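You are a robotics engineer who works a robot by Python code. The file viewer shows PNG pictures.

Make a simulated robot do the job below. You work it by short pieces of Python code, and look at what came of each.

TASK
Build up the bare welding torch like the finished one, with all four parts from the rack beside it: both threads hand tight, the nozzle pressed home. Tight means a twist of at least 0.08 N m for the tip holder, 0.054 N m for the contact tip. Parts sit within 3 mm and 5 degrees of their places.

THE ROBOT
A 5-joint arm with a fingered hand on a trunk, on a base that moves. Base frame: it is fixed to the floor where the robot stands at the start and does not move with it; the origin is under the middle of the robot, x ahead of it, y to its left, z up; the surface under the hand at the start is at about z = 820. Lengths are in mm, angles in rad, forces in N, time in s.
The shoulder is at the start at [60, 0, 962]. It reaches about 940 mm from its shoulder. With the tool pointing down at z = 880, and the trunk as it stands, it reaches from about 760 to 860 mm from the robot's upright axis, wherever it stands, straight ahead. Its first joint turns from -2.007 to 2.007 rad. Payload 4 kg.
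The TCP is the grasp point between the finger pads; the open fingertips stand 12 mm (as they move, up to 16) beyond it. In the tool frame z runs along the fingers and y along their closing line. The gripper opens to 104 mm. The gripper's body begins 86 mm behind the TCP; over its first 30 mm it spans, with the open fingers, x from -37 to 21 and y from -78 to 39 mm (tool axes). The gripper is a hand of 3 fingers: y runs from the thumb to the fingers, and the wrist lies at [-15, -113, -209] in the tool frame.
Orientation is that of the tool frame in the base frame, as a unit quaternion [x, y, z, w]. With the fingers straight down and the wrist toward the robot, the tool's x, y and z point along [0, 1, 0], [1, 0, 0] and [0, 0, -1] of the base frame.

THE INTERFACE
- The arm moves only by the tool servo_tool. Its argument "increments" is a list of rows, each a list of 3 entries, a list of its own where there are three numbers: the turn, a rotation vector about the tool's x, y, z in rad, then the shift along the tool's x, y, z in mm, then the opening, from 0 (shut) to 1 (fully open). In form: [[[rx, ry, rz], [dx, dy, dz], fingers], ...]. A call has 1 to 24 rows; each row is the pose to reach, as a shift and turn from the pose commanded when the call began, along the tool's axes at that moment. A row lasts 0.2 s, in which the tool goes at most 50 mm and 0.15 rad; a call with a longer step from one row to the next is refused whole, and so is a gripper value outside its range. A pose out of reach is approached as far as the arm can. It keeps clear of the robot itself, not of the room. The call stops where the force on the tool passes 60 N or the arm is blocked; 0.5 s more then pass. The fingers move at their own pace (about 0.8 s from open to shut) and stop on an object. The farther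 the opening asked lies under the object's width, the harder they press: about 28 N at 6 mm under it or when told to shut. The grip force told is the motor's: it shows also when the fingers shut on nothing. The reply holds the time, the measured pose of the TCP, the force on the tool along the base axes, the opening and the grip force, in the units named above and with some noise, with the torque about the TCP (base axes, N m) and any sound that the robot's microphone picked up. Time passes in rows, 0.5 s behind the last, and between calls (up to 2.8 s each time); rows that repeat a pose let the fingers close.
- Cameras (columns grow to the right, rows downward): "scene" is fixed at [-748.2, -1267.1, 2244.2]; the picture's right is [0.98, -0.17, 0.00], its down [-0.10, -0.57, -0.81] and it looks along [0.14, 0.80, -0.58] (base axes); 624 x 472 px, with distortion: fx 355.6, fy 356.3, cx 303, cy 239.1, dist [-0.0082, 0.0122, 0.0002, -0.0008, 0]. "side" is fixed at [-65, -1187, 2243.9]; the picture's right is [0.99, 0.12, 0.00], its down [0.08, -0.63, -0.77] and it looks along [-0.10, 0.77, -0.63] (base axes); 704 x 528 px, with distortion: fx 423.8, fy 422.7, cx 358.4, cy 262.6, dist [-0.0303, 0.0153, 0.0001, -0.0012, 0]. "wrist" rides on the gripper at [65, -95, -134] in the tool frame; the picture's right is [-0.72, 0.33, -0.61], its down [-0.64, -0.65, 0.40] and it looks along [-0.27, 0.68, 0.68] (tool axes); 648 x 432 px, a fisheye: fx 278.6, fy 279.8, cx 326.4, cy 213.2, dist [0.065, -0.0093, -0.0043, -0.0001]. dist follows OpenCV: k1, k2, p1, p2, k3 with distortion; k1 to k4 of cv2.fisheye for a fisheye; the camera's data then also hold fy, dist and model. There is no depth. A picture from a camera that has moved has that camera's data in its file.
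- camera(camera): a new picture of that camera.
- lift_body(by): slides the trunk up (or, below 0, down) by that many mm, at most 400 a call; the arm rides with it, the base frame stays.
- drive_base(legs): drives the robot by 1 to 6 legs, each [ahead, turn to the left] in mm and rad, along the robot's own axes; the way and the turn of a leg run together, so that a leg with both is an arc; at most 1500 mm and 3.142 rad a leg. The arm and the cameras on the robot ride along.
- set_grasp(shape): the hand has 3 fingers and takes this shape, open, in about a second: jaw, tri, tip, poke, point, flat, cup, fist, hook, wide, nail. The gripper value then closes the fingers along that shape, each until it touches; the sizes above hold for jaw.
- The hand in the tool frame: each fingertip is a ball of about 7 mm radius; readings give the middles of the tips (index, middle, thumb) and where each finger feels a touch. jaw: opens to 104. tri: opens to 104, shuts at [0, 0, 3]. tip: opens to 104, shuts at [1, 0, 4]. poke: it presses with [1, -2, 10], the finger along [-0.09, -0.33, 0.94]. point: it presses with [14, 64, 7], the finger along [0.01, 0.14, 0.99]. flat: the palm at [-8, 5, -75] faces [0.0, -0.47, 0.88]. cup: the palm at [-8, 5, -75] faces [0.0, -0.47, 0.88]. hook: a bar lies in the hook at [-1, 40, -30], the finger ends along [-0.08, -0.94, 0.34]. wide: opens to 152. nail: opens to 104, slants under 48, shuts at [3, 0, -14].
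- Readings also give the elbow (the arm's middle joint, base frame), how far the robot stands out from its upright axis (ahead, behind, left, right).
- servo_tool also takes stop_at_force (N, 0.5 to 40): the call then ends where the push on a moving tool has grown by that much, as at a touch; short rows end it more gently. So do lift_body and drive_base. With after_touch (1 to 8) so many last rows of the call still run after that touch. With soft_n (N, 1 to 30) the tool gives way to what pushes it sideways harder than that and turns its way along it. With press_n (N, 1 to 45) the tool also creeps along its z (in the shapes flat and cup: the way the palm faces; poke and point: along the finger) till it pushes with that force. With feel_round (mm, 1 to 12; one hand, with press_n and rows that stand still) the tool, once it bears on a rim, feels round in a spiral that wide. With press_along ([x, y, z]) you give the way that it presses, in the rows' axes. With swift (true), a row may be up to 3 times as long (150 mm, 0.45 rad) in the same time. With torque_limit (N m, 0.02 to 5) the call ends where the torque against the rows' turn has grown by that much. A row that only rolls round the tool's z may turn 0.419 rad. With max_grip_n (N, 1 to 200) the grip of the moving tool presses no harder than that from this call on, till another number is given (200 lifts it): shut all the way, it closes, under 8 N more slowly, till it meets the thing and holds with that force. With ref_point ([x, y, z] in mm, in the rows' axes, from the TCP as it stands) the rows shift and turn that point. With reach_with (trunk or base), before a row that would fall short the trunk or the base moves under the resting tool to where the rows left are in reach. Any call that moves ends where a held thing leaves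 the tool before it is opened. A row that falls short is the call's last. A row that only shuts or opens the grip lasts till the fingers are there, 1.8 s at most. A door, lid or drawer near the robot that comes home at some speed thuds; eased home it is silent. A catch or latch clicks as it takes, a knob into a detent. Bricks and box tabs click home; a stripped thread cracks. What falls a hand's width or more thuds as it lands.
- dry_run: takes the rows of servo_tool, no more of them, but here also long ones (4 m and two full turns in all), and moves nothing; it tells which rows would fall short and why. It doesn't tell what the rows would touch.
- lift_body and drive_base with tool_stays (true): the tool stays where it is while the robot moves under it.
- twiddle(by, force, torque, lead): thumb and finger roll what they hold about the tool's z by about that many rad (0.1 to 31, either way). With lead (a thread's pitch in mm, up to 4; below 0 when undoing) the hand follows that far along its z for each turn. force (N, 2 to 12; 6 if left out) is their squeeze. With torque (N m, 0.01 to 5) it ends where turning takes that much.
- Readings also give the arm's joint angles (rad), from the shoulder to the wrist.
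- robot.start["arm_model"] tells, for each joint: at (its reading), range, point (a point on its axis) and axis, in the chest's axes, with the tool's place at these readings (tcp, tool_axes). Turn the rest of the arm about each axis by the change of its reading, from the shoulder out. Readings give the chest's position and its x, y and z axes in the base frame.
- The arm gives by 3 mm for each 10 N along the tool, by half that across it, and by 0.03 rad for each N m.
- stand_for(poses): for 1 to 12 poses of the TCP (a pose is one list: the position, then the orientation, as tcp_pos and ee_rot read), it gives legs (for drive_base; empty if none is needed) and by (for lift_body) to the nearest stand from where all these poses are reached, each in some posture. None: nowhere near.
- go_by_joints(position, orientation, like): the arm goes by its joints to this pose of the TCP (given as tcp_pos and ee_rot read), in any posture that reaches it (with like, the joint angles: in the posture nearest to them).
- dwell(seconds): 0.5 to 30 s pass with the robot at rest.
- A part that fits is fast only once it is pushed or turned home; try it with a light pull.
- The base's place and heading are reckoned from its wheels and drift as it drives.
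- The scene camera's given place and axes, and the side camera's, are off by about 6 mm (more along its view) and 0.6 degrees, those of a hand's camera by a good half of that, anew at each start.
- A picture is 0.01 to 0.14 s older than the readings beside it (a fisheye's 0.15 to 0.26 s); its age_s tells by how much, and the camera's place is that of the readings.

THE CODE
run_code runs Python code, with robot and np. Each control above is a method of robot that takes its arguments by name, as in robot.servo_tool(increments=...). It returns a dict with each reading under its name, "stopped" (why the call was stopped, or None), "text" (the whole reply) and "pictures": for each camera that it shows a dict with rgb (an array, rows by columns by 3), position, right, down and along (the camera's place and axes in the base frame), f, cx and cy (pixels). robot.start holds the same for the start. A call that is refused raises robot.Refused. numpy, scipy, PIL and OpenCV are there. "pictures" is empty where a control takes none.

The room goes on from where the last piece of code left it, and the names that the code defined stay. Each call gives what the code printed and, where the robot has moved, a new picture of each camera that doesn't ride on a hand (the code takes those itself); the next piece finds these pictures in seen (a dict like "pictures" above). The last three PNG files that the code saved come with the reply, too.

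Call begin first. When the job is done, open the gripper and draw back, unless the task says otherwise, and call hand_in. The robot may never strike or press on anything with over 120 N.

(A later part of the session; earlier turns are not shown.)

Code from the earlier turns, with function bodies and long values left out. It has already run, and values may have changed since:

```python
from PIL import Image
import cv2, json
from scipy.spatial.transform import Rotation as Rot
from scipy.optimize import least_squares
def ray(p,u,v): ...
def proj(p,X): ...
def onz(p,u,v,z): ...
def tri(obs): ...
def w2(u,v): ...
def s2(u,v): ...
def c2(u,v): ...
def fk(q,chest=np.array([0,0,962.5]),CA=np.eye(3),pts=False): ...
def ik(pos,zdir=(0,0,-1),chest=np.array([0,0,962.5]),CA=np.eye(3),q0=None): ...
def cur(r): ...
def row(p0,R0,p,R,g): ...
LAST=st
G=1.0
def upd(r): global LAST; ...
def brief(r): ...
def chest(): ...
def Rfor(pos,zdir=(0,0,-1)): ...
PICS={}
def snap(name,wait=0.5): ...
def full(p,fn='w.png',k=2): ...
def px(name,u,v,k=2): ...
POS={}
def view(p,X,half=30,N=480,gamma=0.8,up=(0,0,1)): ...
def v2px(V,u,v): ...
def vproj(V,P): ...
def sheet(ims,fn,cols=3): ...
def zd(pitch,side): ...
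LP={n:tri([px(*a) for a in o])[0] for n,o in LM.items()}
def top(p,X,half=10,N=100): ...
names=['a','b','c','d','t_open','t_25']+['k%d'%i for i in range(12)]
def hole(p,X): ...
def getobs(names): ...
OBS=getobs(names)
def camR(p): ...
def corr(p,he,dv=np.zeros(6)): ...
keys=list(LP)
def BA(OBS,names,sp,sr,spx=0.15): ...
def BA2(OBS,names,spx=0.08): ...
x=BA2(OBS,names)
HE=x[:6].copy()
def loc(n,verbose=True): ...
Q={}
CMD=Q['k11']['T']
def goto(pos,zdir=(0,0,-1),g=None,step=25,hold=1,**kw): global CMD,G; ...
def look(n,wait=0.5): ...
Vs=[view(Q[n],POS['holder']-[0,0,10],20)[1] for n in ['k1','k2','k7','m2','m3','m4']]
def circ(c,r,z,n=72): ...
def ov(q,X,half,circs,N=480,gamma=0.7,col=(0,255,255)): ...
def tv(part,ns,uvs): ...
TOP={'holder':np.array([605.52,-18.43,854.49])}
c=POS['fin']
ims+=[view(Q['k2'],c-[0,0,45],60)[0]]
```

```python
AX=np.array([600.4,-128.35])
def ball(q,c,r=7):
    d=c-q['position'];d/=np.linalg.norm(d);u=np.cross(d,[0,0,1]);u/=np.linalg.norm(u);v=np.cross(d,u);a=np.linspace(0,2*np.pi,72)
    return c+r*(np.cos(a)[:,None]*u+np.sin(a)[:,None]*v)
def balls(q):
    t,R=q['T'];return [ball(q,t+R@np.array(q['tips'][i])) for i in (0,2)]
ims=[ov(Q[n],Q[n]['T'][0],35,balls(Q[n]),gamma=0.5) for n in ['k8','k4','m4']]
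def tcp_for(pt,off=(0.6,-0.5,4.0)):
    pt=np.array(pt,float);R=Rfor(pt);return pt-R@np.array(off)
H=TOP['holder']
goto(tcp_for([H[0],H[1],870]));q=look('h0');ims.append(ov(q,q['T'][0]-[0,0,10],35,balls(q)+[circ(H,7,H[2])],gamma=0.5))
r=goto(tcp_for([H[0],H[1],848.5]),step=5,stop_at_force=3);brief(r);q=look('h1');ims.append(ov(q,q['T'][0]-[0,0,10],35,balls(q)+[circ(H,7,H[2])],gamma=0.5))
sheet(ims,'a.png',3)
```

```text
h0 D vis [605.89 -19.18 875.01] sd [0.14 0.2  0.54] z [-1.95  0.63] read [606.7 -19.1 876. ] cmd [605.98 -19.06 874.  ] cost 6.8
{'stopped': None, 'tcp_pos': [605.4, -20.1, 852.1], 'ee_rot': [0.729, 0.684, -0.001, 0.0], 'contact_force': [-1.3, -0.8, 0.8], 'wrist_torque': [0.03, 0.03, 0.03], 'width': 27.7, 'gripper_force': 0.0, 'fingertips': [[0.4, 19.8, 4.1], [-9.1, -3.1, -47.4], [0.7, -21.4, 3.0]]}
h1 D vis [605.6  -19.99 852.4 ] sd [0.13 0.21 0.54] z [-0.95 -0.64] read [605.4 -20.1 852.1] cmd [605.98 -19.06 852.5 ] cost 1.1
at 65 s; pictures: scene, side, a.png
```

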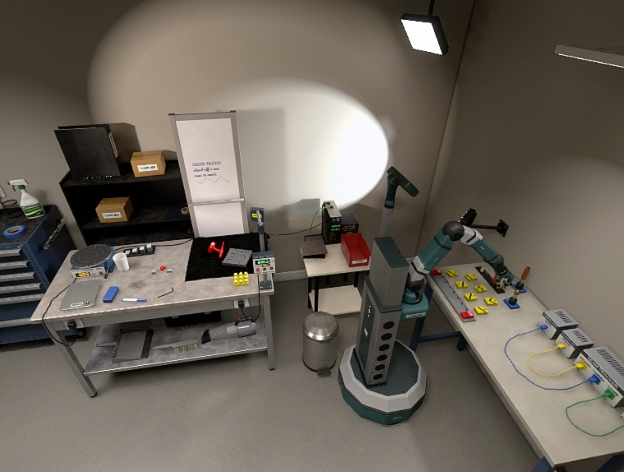

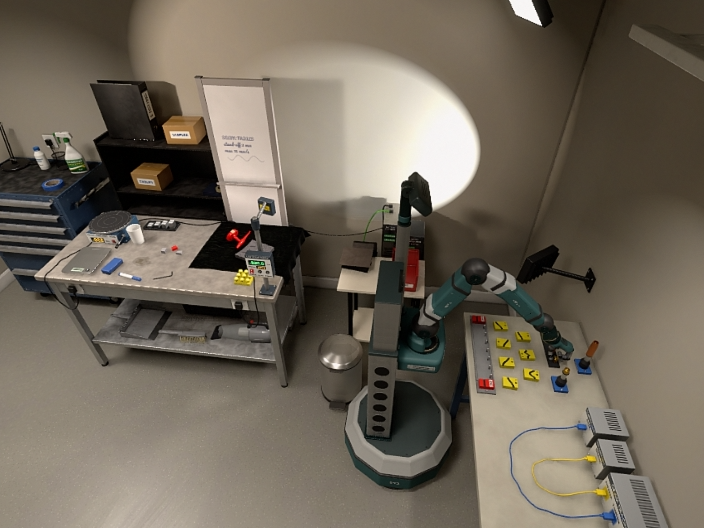

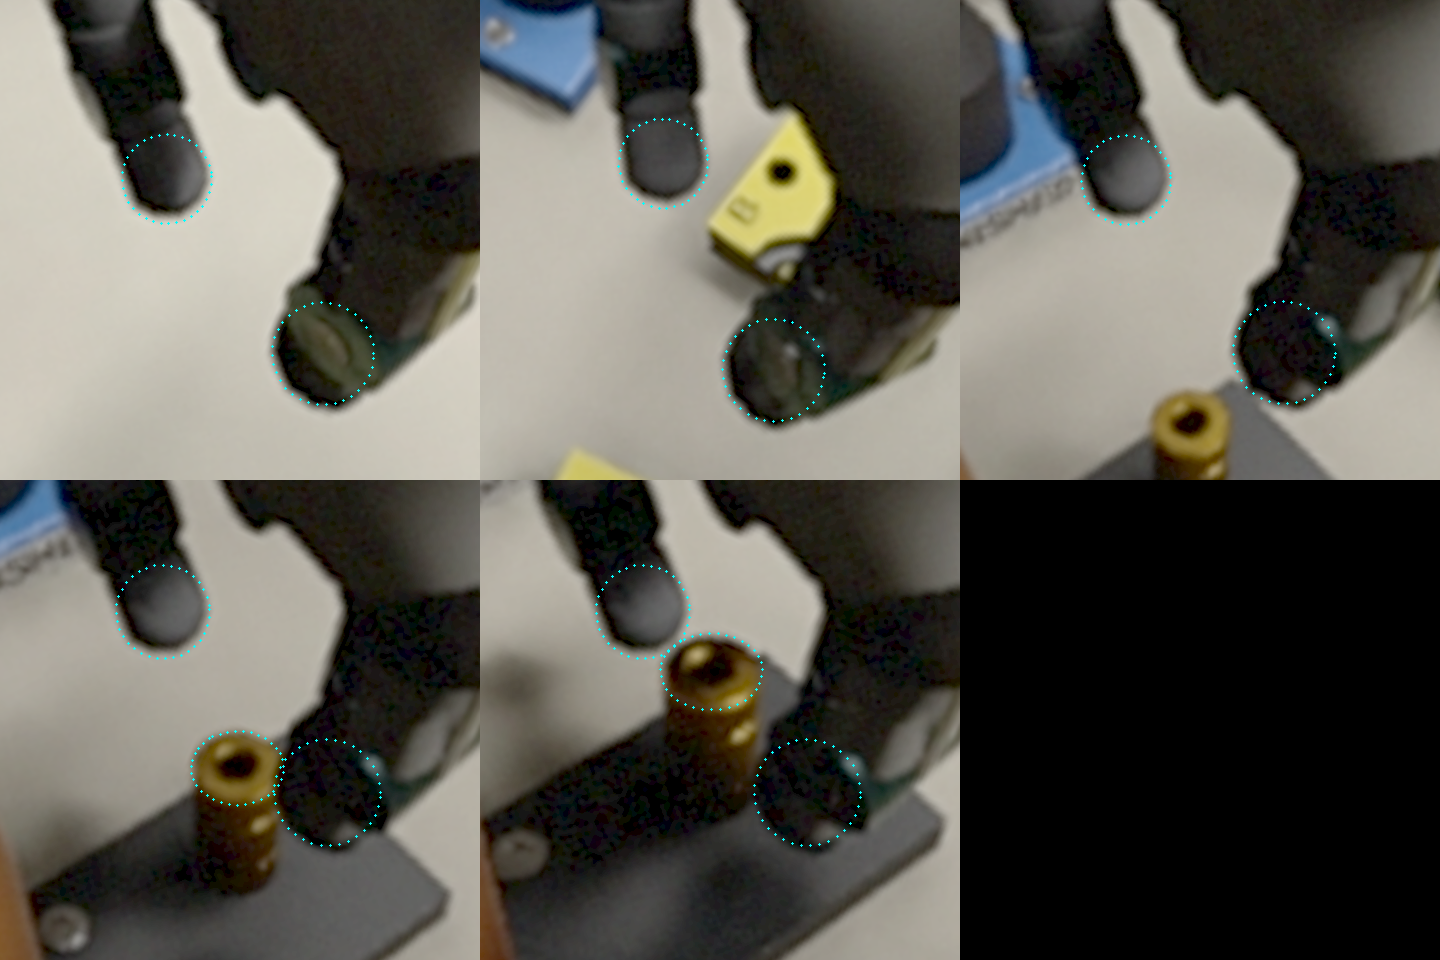

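```python
r=goto(CMD[0]+[0.3,0.8,0],g=0.19,hold=4);q=look('h2');brief(LAST)
ims=[ov(q,q['T'][0]-[0,0,10],30,[circ(H,7,H[2]),circ(H,7,827.5)],gamma=0.5)]
r=goto(CMD[0],g=0.0,hold=5,max_grip_n=10);print(r['text']);q=look('h3');brief(LAST)
ims.append(ov(q,q['T'][0]-[0,0,10],30,[circ(H,7,H[2]),circ(H,7,827.5)],gamma=0.5))
sheet(ims,'a.png',2)
```

```text
h2 D vis [605.81 -19.13 853.56] sd [0.13 0.21 0.54] z [-1.59  0.72] read [606.1 -18.9 853.3] cmd [606.28 -18.26 852.5 ] cost 0.6
{'stopped': None, 'tcp_pos': [606.1, -18.9, 853.3], 'ee_rot': [0.729, 0.684, 0.0, -0.001], 'contact_force': [-0.3, -0.2, 0.6], 'wrist_torque': [0.0, 0.01, 0.0], 'width': 16.8, 'gripper_force': 0.0, 'fingertips': [[-0.2, 16.6, 3.3], [-7.8, -4.6, -47.0], [0.2, -18.5, 3.9]]}
clock: 69.1
tcp_pos: [606.1, -18.9, 853.4]
ee_rot: [0.729, 0.684, 0.0, -0.001]
contact_force: [0.2, 0.2, 0.4]
mean force: [-0.15, -0.09, 0.11]
wrist_torque: [0.05, 0.03, 0.01]
width: 7.9
gripper_force: 10.2
shape: tip
fingertips: [[1.0, 10.8, 4.1], [-8.7, -2.9, -55.6], [0.3, -12.2, 3.7]]
touch: [[1.0, 6.7, 4.6], -, [-0.2, -7.6, 3.9]]
joint angles: [0.063, 0.325, 0.0, 1.977, 0.0, 0.195, 0.002]
elbow: [201.9, -9.7, 1272.3]
joints allow a turn about the tool's z of: [0.0, 0.0]
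trunk travel left (down, up): [-475.0, 515.0]
robot x, y, heading: [-0.4, 0.0, 0.002]
stands out: [649.0, 286.0, 326.0, 326.0]
chest position: [-0.2, 0.9, 962.5]
chest axes: [[1.0, 0.0, 0.0], [0.0, 1.0, -0.0001], [0.0, 0.0001, 1.0]]
h3 D vis [605.82 -19.16 853.61] sd [0.13 0.21 0.54] z [-1.54  0.69] read [606.  -18.9 853.4] cmd [606.28 -18.26 852.5 ] cost 0.5
{'stopped': None, 'tcp_pos': [606.0, -18.9, 853.4], 'ee_rot': [0.729, 0.684, 0.0, -0.001], 'contact_force': [0.5, 0.3, -0.4], 'wrist_torque': [0.02, -0.01, 0.01], 'width': 7.9, 'gripper_force': 10.1, 'fingertips': [[1.0, 10.8, 4.1], [-7.9, -1.8, -58.3], [0.3, -12.2, 3.7]]}
at 70 s; pictures: scene, side, a.png
```

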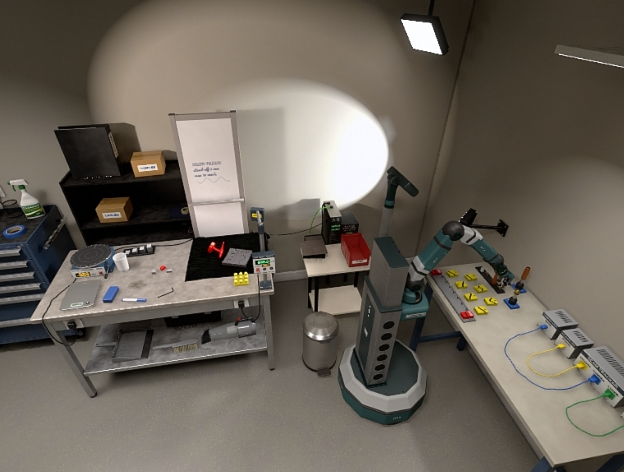

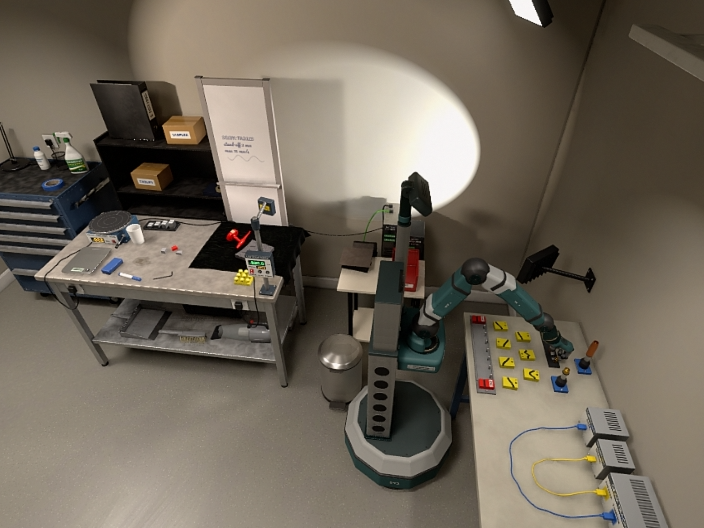

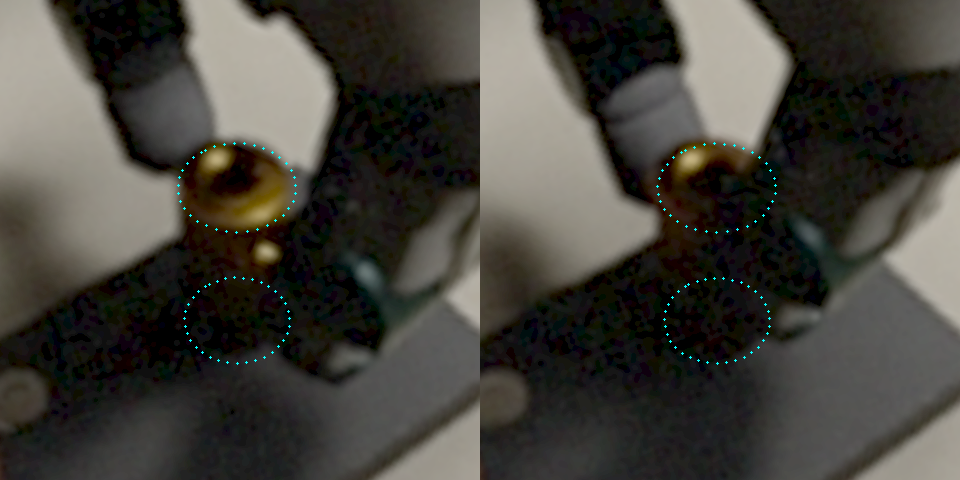

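```python
r=goto(CMD[0]+[0,0,16],step=3,stop_at_force=6);brief(r);print(r.get('touch'))
r=goto(CMD[0]+[0,0,70],step=12);brief(r);print(r.get('touch'))
r=goto([560,-90,975],step=15);q=look('h4');brief(LAST);print(LAST.get('touch'))
def tcirc(q,c,r,z):
    t,R=q['T'];return t+circ(c,r,z)@R.T
def inhand(q,c,rz,half=30,dz=12,gamma=0.5):
    t,R=q['T'];return ov(q,t+R@[0,0,dz],half,[tcirc(q,c,r,z) for r,z in rz],gamma=gamma)
sheet([inhand(q,(0.4,-0.45),[]),inhand(q,(0.4,-0.45),[(7,-1),(7,26)])],'a.png',2);full(q,'b.png')
```

```text
{'stopped': None, 'tcp_pos': [605.2, -19.8, 868.9], 'ee_rot': [0.729, 0.684, 0.0, -0.001], 'contact_force': [1.0, -0.1, -1.1], 'wrist_torque': [0.01, -0.03, 0.0], 'width': 6.8, 'gripper_force': 9.6, 'fingertips': [[2.0, 10.6, 4.4], [-7.9, -1.8, -58.3], [1.6, -12.3, 2.7]]}
[[2.2, 6.2, 4.7], None, [1.3, -7.7, 4.4]]
{'stopped': None, 'tcp_pos': [606.9, -18.8, 939.7], 'ee_rot': [0.729, 0.684, 0.0, -0.001], 'contact_force': [0.2, 0.1, -0.6], 'wrist_torque': [0.02, -0.01, -0.02], 'width': 6.8, 'gripper_force': 10.3, 'fingertips': [[2.0, 10.6, 4.4], [-7.9, -1.8, -58.3], [1.6, -12.3, 2.7]]}
[[1.6, 6.8, 4.7], None, [1.1, -6.8, 4.3]]
h4 DFBG vis [559.49 -89.61 975.71] sd [0.15 0.14 0.16] z [-2.38  1.16] read [559.3 -89.6 975.3] cmd [560. -90. 975.] cost 1.9
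{'stopped': None, 'tcp_pos': [559.3, -89.6, 975.3], 'ee_rot': [0.776, 0.63, -0.001, -0.001], 'contact_force': [-0.3, 0.1, 0.3], 'wrist_torque': [0.01, 0.02, 0.01], 'width': 6.7, 'gripper_force': 10.0, 'fingertips': [[2.0, 10.6, 4.4], [-7.9, -1.8, -58.3], [1.6, -12.3, 2.7]]}
[[2.0, 7.0, 4.9], None, [0.8, -7.6, 4.1]]
at 75 s; pictures: scene, side, a.png, b.png
```

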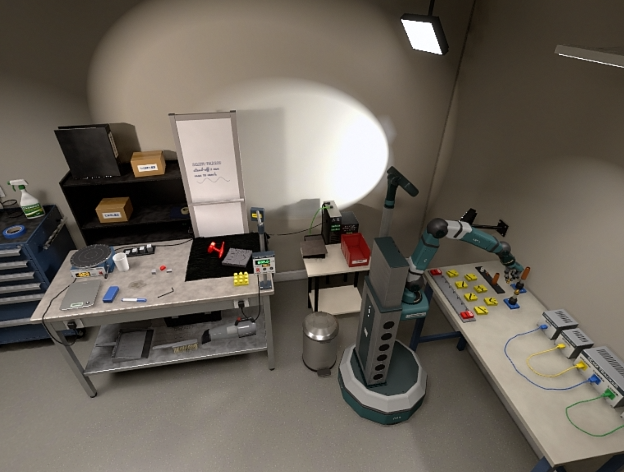

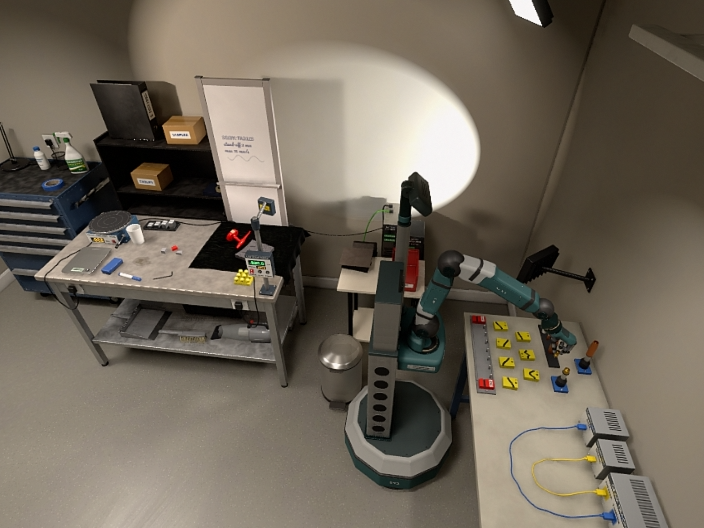

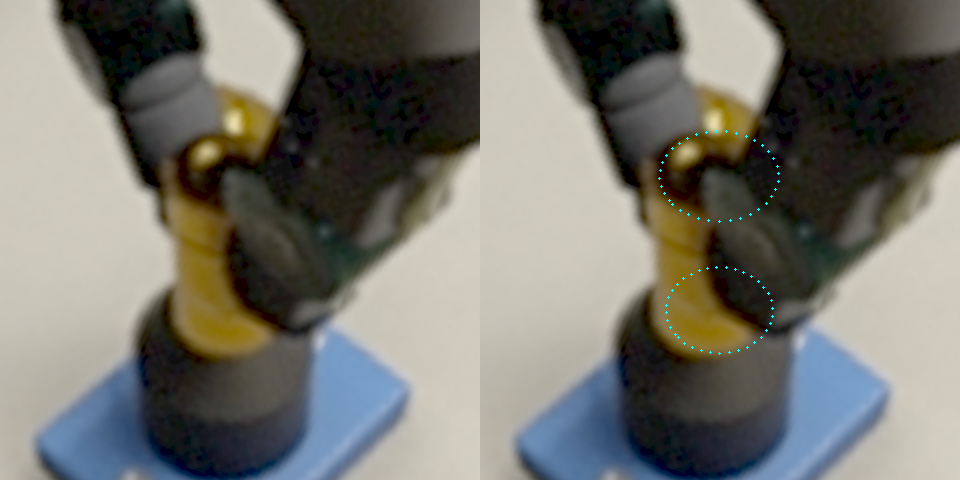

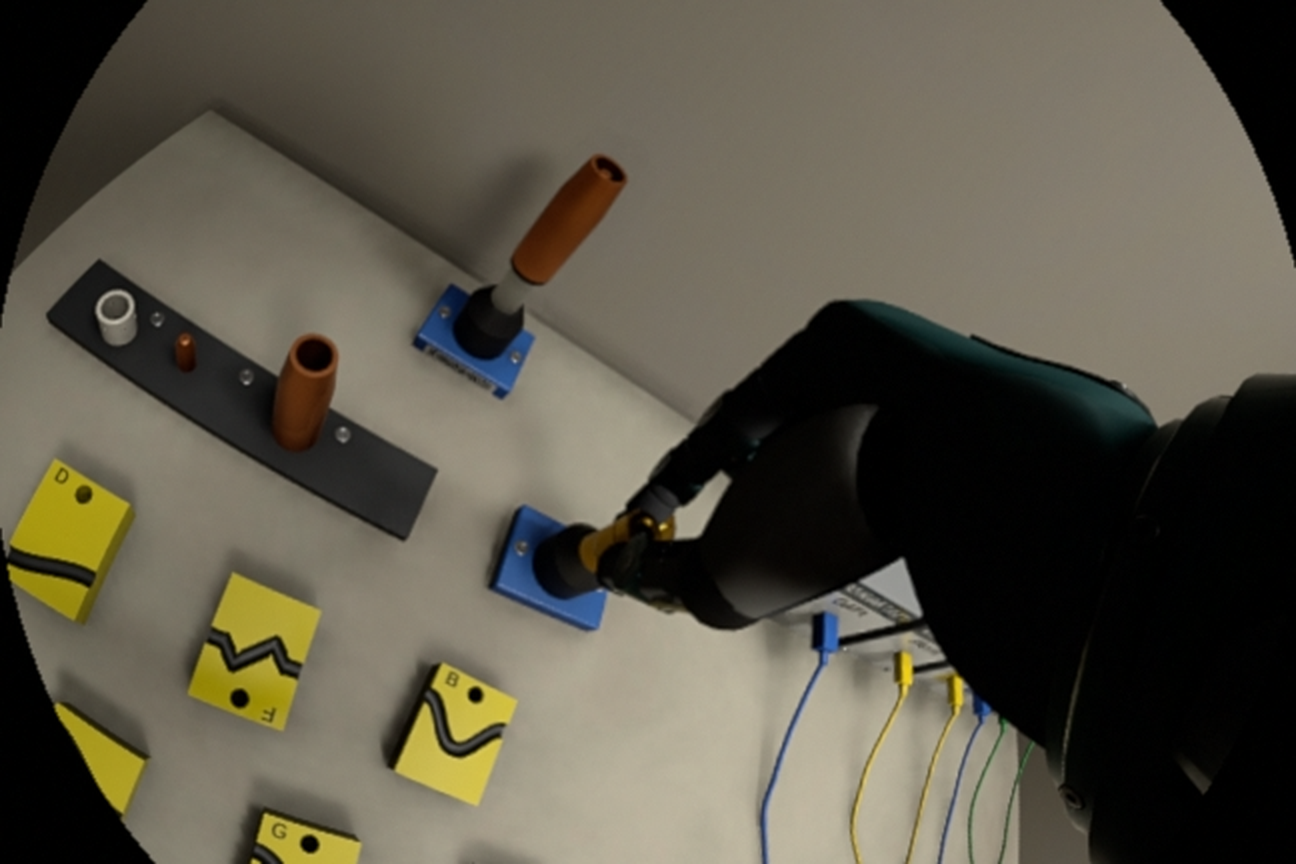

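```python
r=goto([570,-170,975],step=15);q=look('h5');brief(LAST);print(LAST.get('touch'))
sheet([inhand(q,(1.4,-0.35),[],half=20,gamma=0.6),inhand(q,(1.4,-0.35),[(7,-1),(7,26)],half=20,gamma=0.6)],'a.png',2)
Image.open('a.png').resize((1440,720),Image.LANCZOS).save('a.png')
```

```text
h5 FBG vis [ 568.97 -169.28  976.02] sd [0.16 0.16 0.24] z [-1.91 -2.02] read [ 569.5 -169.4  974.8] cmd [ 570. -170.  975.] cost 4.3
{'stopped': None, 'tcp_pos': [569.5, -169.4, 974.8], 'ee_rot': [0.819, 0.574, -0.002, 0.001], 'contact_force': [-0.4, 0.4, -0.7], 'wrist_torque': [-0.01, 0.0, 0.0], 'width': 6.7, 'gripper_force': 10.1, 'fingertips': [[2.0, 10.6, 4.4], [-7.9, -1.8, -58.3], [1.6, -12.3, 2.7]]}
[[2.1, 6.5, 5.3], None, [1.2, -7.5, 3.7]]
at 78 s; pictures: scene, side, a.png
```

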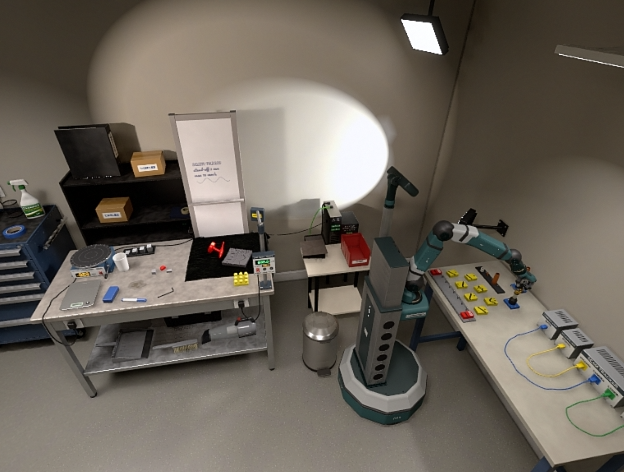

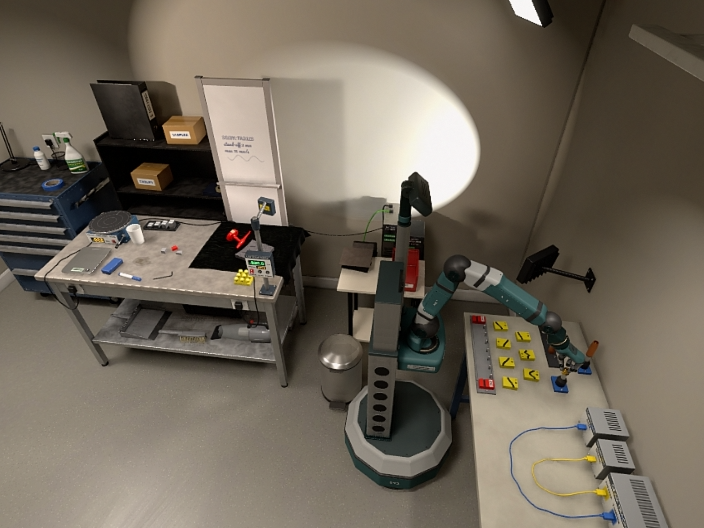

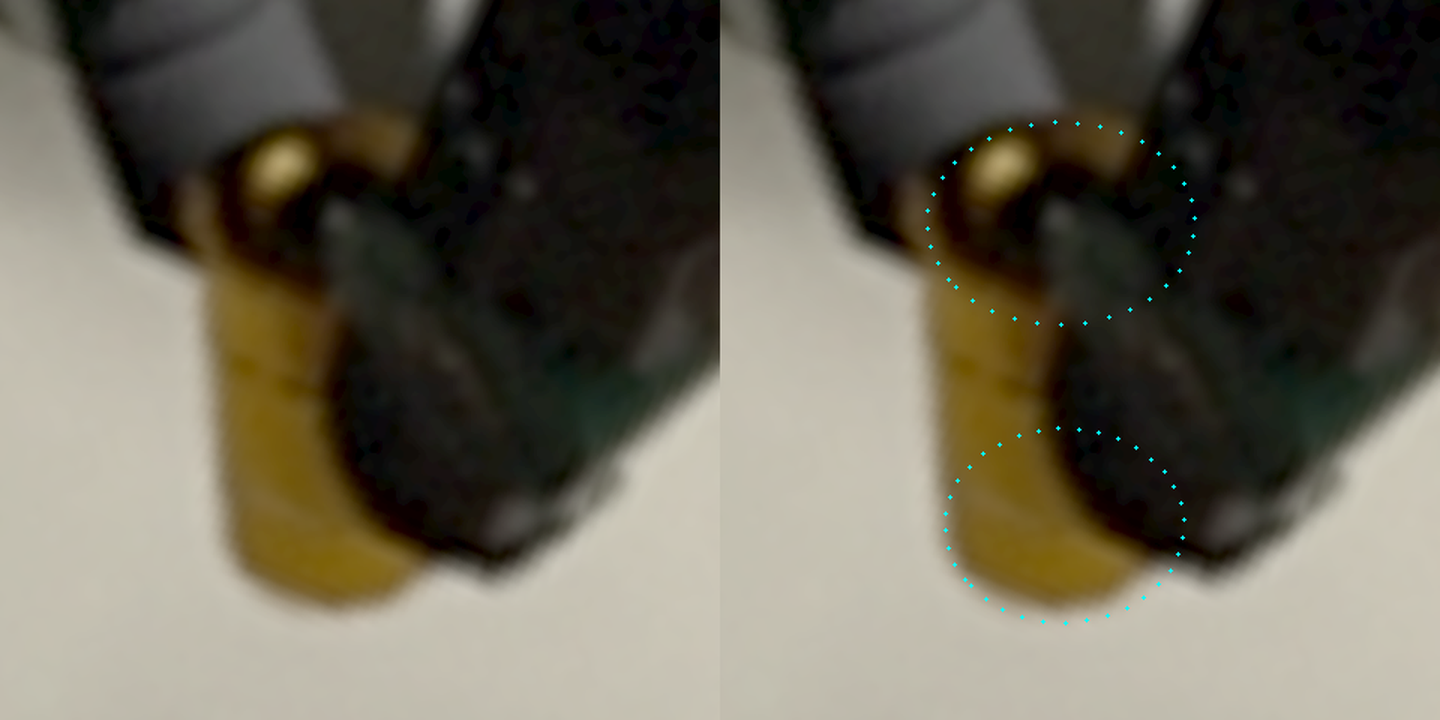

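```python
OFF=(1.6,-0.1,25.5)
r=goto(tcp_for([*AX,950],OFF),step=12)
r=goto(tcp_for([*AX,936],OFF),step=4,stop_at_force=2);q=look('h6');brief(LAST)
t,R=q['T'];print('foot',t+R@OFF)
NK=[circ(AX,9.5,923.2),circ(AX,11.7,907)]
sheet([ov(q,[*AX,932],25,[],gamma=0.6),ov(q,[*AX,932],25,NK+[circ(AX,7,936)],gamma=0.6)],'a.png',2)
Image.open('a.png').resize((1440,720),Image.LANCZOS).save('a.png')
```

```text
h6 FB vis [ 599.85 -129.67  962.71] sd [0.15 0.16 0.24] z [ 3.06 -0.71] read [ 599.4 -128.1  962.7] cmd [ 600.08 -129.92  961.5 ] cost 5.1
{'stopped': None, 'tcp_pos': [599.4, -128.1, 962.7], 'ee_rot': [0.793, 0.609, 0.001, 0.0], 'contact_force': [-0.1, -0.2, -1.0], 'wrist_torque': [-0.02, 0.01, -0.05], 'width': 6.7, 'gripper_force': 9.9, 'fingertips': [[2.0, 10.6, 4.4], [-7.9, -1.8, -58.3], [1.6, -12.3, 2.7]]}
foot [ 600.24 -128.12  937.21]
at 81 s; pictures: scene, side, a.png
```

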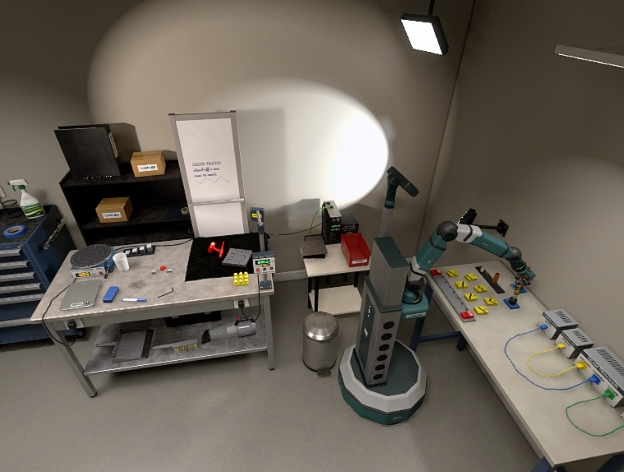

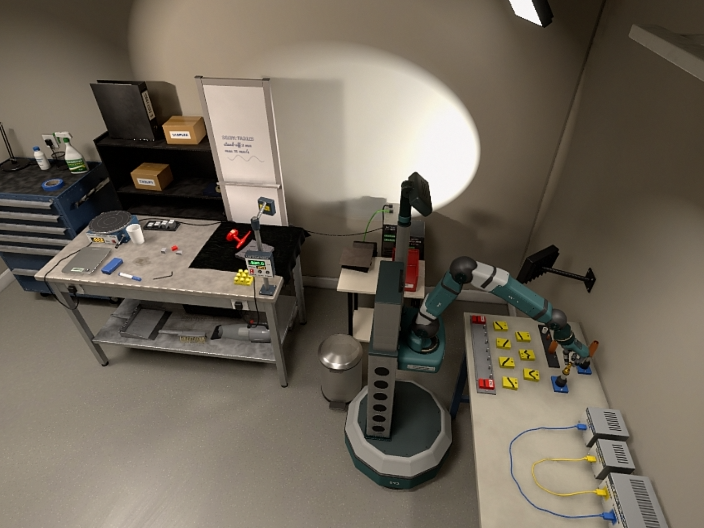

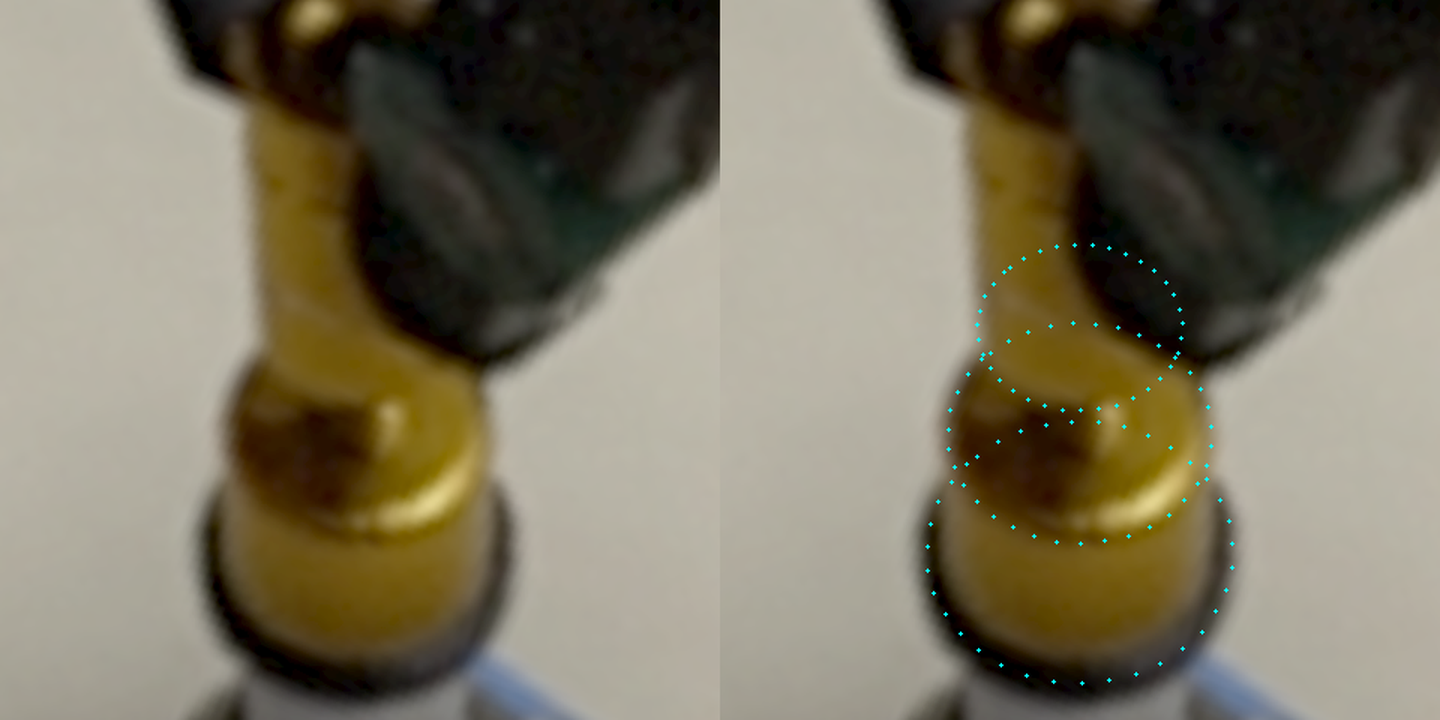

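```python
def mf(t=0.8):
    r=upd(robot.dwell(seconds=t));return np.array(r['mean force'])
def creep(total,step=1.0,fmax=1.5,flat=2.5):
    f0=mf();d=0
    while d<total-1e-6:
        r=goto(CMD[0]-[0,0,step],step=2,hold=0);d+=step;f=mf()
        print('cmd z %.1f'%CMD[0][2],'read',LAST['tcp_pos'],'F',f,'w',LAST['width'],'touch',LAST.get('touch'),LAST.get('sound',''))
        if f[2]>fmax or np.hypot(*f[:2])>flat or r['stopped']: break
    return d
goto(CMD[0]-[0,0,3],step=2)
creep(10)
q=look('h7');t,R=q['T'];print('foot',t+R@OFF)
def pair(q,X,half,circs,fn='a.png',gamma=0.6):
    sheet([ov(q,X,half,[],600,gamma),ov(q,X,half,circs,600,gamma)],fn,2)
pair(q,[*AX,935],28,NK+[circ(AX,7,930),circ(AX,7,957)])
```

```text
cmd z 957.5 read [600.3, -129.8, 960.3] F [ 0.12 -0.04 -0.14] w 6.7 touch [[1.7, 7.3, 5.0], None, [0.4, -7.4, 3.7]] 
cmd z 956.5 read [600.0, -130.2, 957.8] F [ 0.05  0.22 -0.05] w 6.7 touch [[1.5, 7.4, 5.0], None, [1.3, -7.0, 4.7]] 
cmd z 955.5 read [598.9, -129.5, 955.7] F [-0.83  0.76 -1.57] w 6.7 touch [[2.0, 5.9, 4.9], None, [1.4, -7.0, 3.5]] 
cmd z 954.5 read [598.9, -129.4, 955.6] F [-0.42  0.08 -0.39] w 6.7 touch [[1.5, 6.3, 4.5], None, [2.0, -6.3, 4.3]] 
cmd z 953.5 read [598.9, -129.3, 955.2] F [ 0.24 -0.64  2.16] w 6.7 touch [[2.0, 7.3, 5.1], None, [1.4, -6.7, 3.7]] 
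h7 FB vis [ 599.85 -129.93  955.69] sd [0.14 0.16 0.23] z [ 4.03 -1.18] read [ 598.9 -129.3  955.2] cmd [ 600.08 -129.92  953.5 ] cost 4.6
foot [ 600.27 -128.38  930.19]
at 89 s; pictures: scene, side, a.png
```

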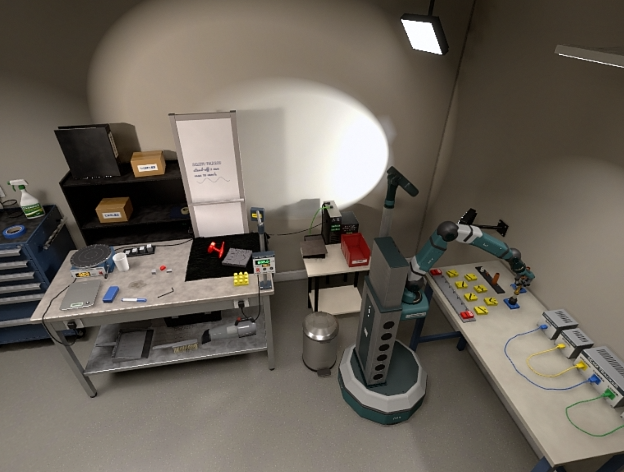

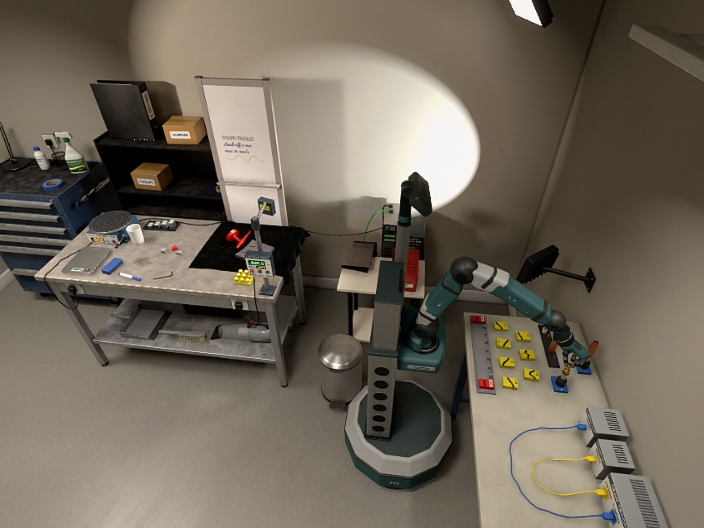

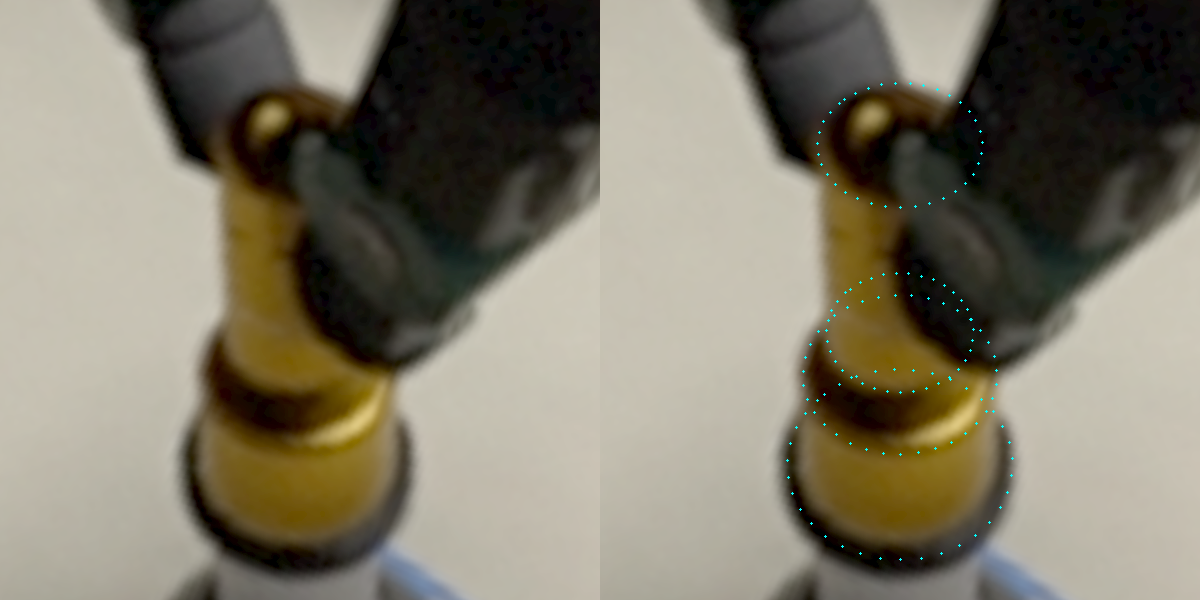

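```python
r=upd(robot.twiddle(by=6.28,force=6,torque=0.11,lead=1.25));print(r['text'])
q=look('h8');brief(LAST)
pair(q,[*AX,935],28,NK+[circ(AX,7,930),circ(AX,7,957)])
```

```text
clock: 105.8
tcp_pos: [599.2, -129.0, 952.8]
ee_rot: [0.793, 0.609, 0.0, 0.001]
contact_force: [0.1, -0.3, -1.3]
wrist_torque: [0.0, -0.02, 0.01]
width: 13.6
gripper_force: 0.2
shape: tip
fingertips: [[5.0, 15.1, 3.5], [-8.0, -2.9, -51.9], [-2.6, -15.7, 4.0]]
joint angles: [0.264, 0.206, 0.0, 1.827, 0.0, 0.459, -0.002]
elbow: [159.4, -26.5, 1286.1]
trunk travel left (down, up): [-475.0, 515.0]
robot x, y, heading: [-0.4, 0.0, 0.002]
stands out: [643.0, 286.0, 326.0, 326.0]
chest position: [-0.2, 0.8, 962.5]
chest axes: [[1.0, 0.0, 0.0], [0.0, 1.0, 0.0], [0.0, 0.0, 1.0]]
fingers rolled: 6.266
strokes: 8
h8 FB vis [ 599.49 -129.63  953.5 ] sd [0.14 0.16 0.23] z [ 4.06 -1.63] read [ 599.3 -129.   952.9] cmd [ 600.08 -129.92  953.5 ] cost 3.0
{'stopped': None, 'tcp_pos': [599.3, -129.0, 952.9], 'ee_rot': [0.793, 0.609, 0.001, 0.001], 'contact_force': [0.1, -0.4, 0.3], 'wrist_torque': [-0.03, -0.01, 0.03], 'width': 16.6, 'gripper_force': 0.0, 'fingertips': [[-0.2, 16.5, 3.6], [-8.2, -4.1, -46.8], [-0.6, -15.5, 3.1]]}
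at 106 s; pictures: scene, side, a.png
```

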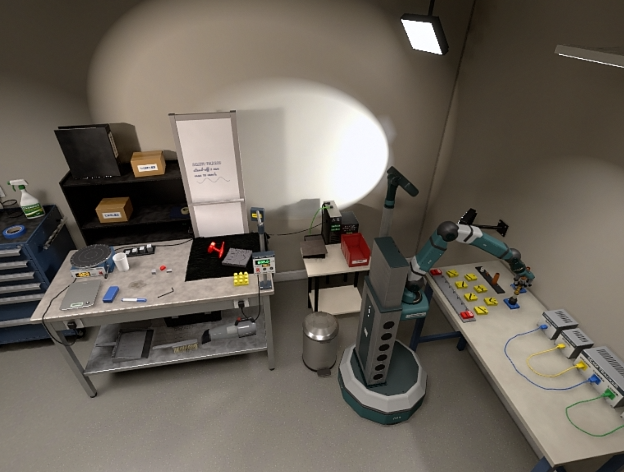

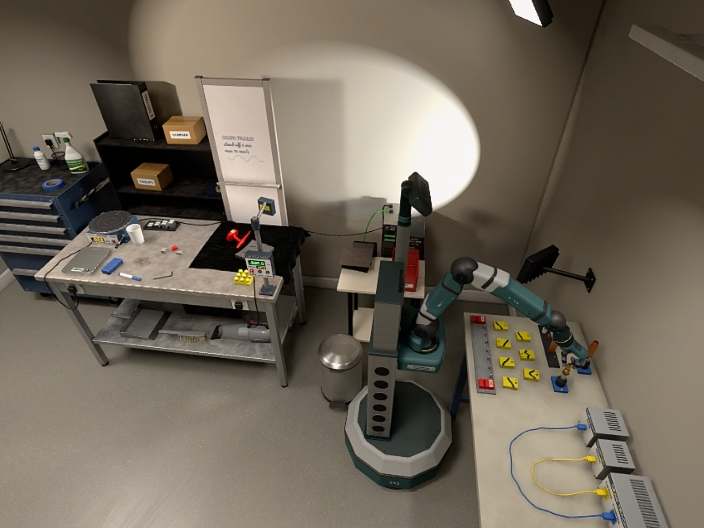

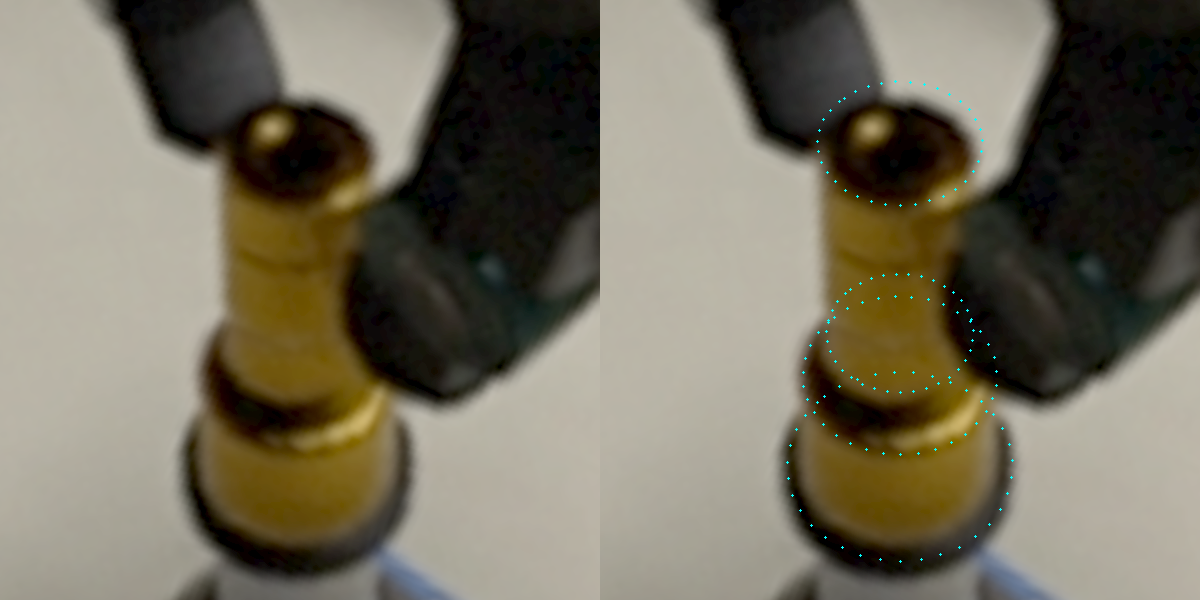

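```python
def tw(by,torque,lead,force=6):
    r=upd(robot.twiddle(by=by,force=force,torque=torque,lead=lead))
    skip=('ee_rot','shape','joint','elbow','trunk','robot x','stands','chest')
    print('\n'.join(l for l in r['text'].split('\n') if not l.startswith(skip)));print('stopped:',r['stopped']);return r
tw(12.56,0.11,1.25)
q=look('h9')
pair(q,[*AX,935],28,NK+[circ(AX,7,926),circ(AX,7,952.5)])
```

```text
clock: 168.4
tcp_pos: [606.9, -144.2, 950.8]
contact_force: [-1.0, 0.0, 0.9]
wrist_torque: [0.0, -0.03, 0.0]
width: 32.1
gripper_force: 0.0
fingertips: [[0.6, 22.3, 3.7], [-8.2, -4.1, -46.8], [0.5, -23.2, 4.0]]
fingers rolled: 12.13
strokes: 16
stopped: it turns too hard, or the strokes slip, at about 0.03 N m
stopped: it turns too hard, or the strokes slip, at about 0.03 N m
h9 B vis [ 606.99 -144.46  951.11] sd [0.15 0.18 0.56] z [  2.32 -23.85] read [ 606.9 -144.2  950.7] cmd [ 600.08 -129.92  953.5 ] cost 1.4
at 169 s; pictures: scene, side, a.png
```

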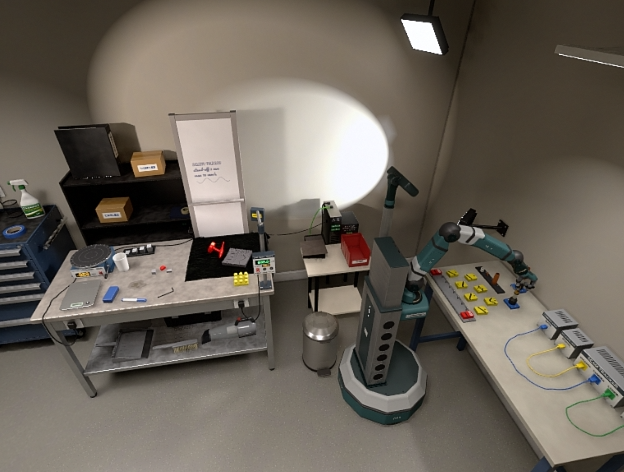

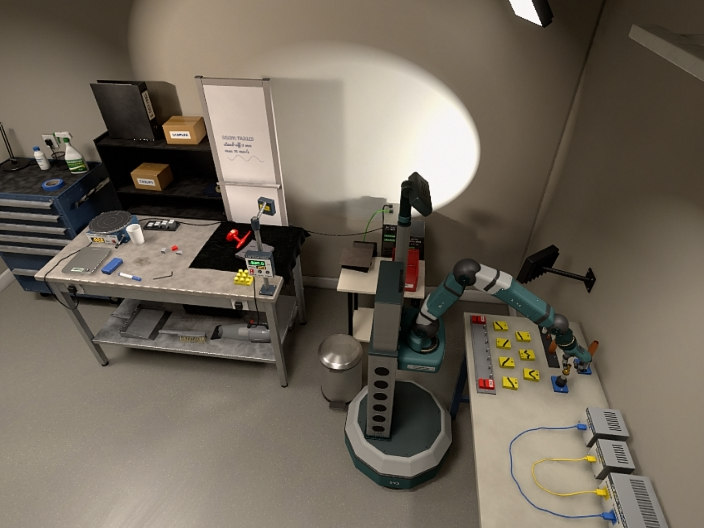

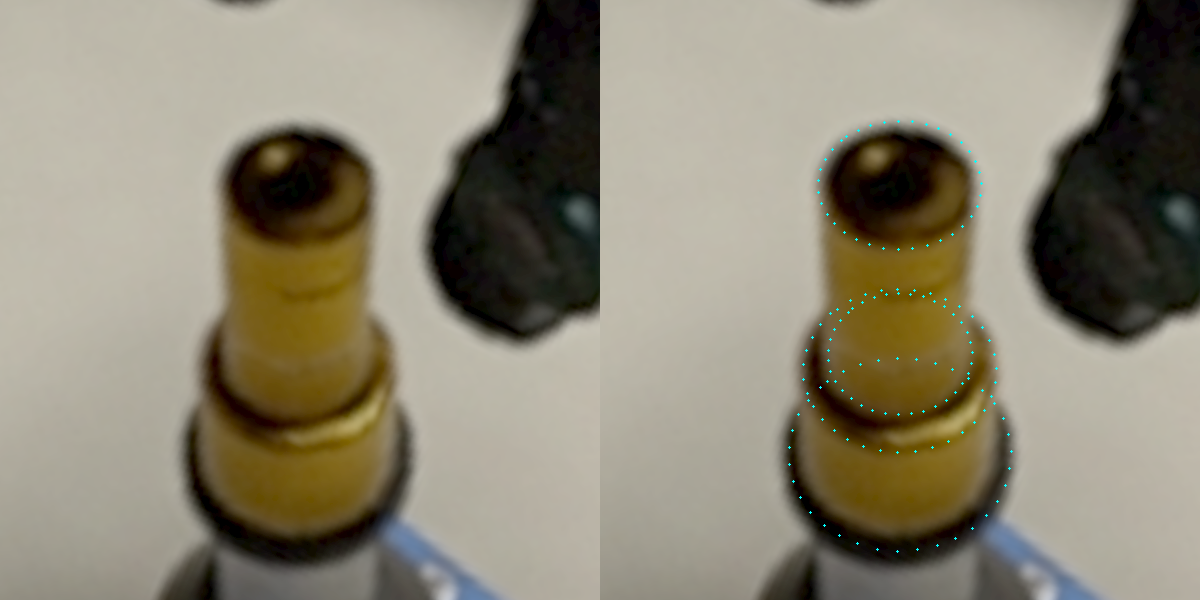

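```python
CMD=Q['h9']['T'];G=0.31
r=goto(CMD[0]+[0,0,30],zdir=CMD[1][:,2],step=6,stop_at_force=3);brief(r)
r=goto((530,-170,985));r=goto((520,-170,940),zd(0.3,-0.3));q1=look('s1')
r=goto((545,-185,925),zd(0.5,0));q2=look('s2')
r=goto((480,-180,900));q3=look('s3')
cs=[circ(AX,9.5,923.2),circ(AX,7,925.5),circ(AX,7,952.2)]
sheet([ov(q,[*AX,933],28,c,480,0.7) for c in ([],cs) for q in (q1,q2,q3)],'a.png',3)
```

```text
{'stopped': None, 'tcp_pos': [606.3, -144.0, 981.0], 'ee_rot': [0.791, 0.612, -0.007, 0.01], 'contact_force': [0.6, 0.0, 0.3], 'wrist_torque': [0.01, 0.0, -0.01], 'width': 34.0, 'gripper_force': 0.0, 'fingertips': [[0.2, 22.9, 4.3], [-8.2, -4.1, -46.8], [0.2, -23.7, 2.5]]}
s1 BE vis [ 519.1  -170.79  939.85] sd [0.11 0.12 0.14] z [ 278.58 -285.32] read [ 518.4 -170.6  939.4] cmd [ 520. -170.  940.] cost 0.9
s2 B vis [ 543.9  -185.22  925.63] sd [0.23 0.12 0.53] z [472.81  -0.84] read [ 544.  -185.9  926.1] cmd [ 545. -185.  925.] cost 1.8
s3 FBGE vis [ 479.3  -181.23  900.73] sd [0.08 0.07 0.13] z [-3.97 -2.13] read [ 479.7 -180.2  901.1] cmd [ 480. -180.  900.] cost 9.6
at 180 s; pictures: scene, side, a.png
```

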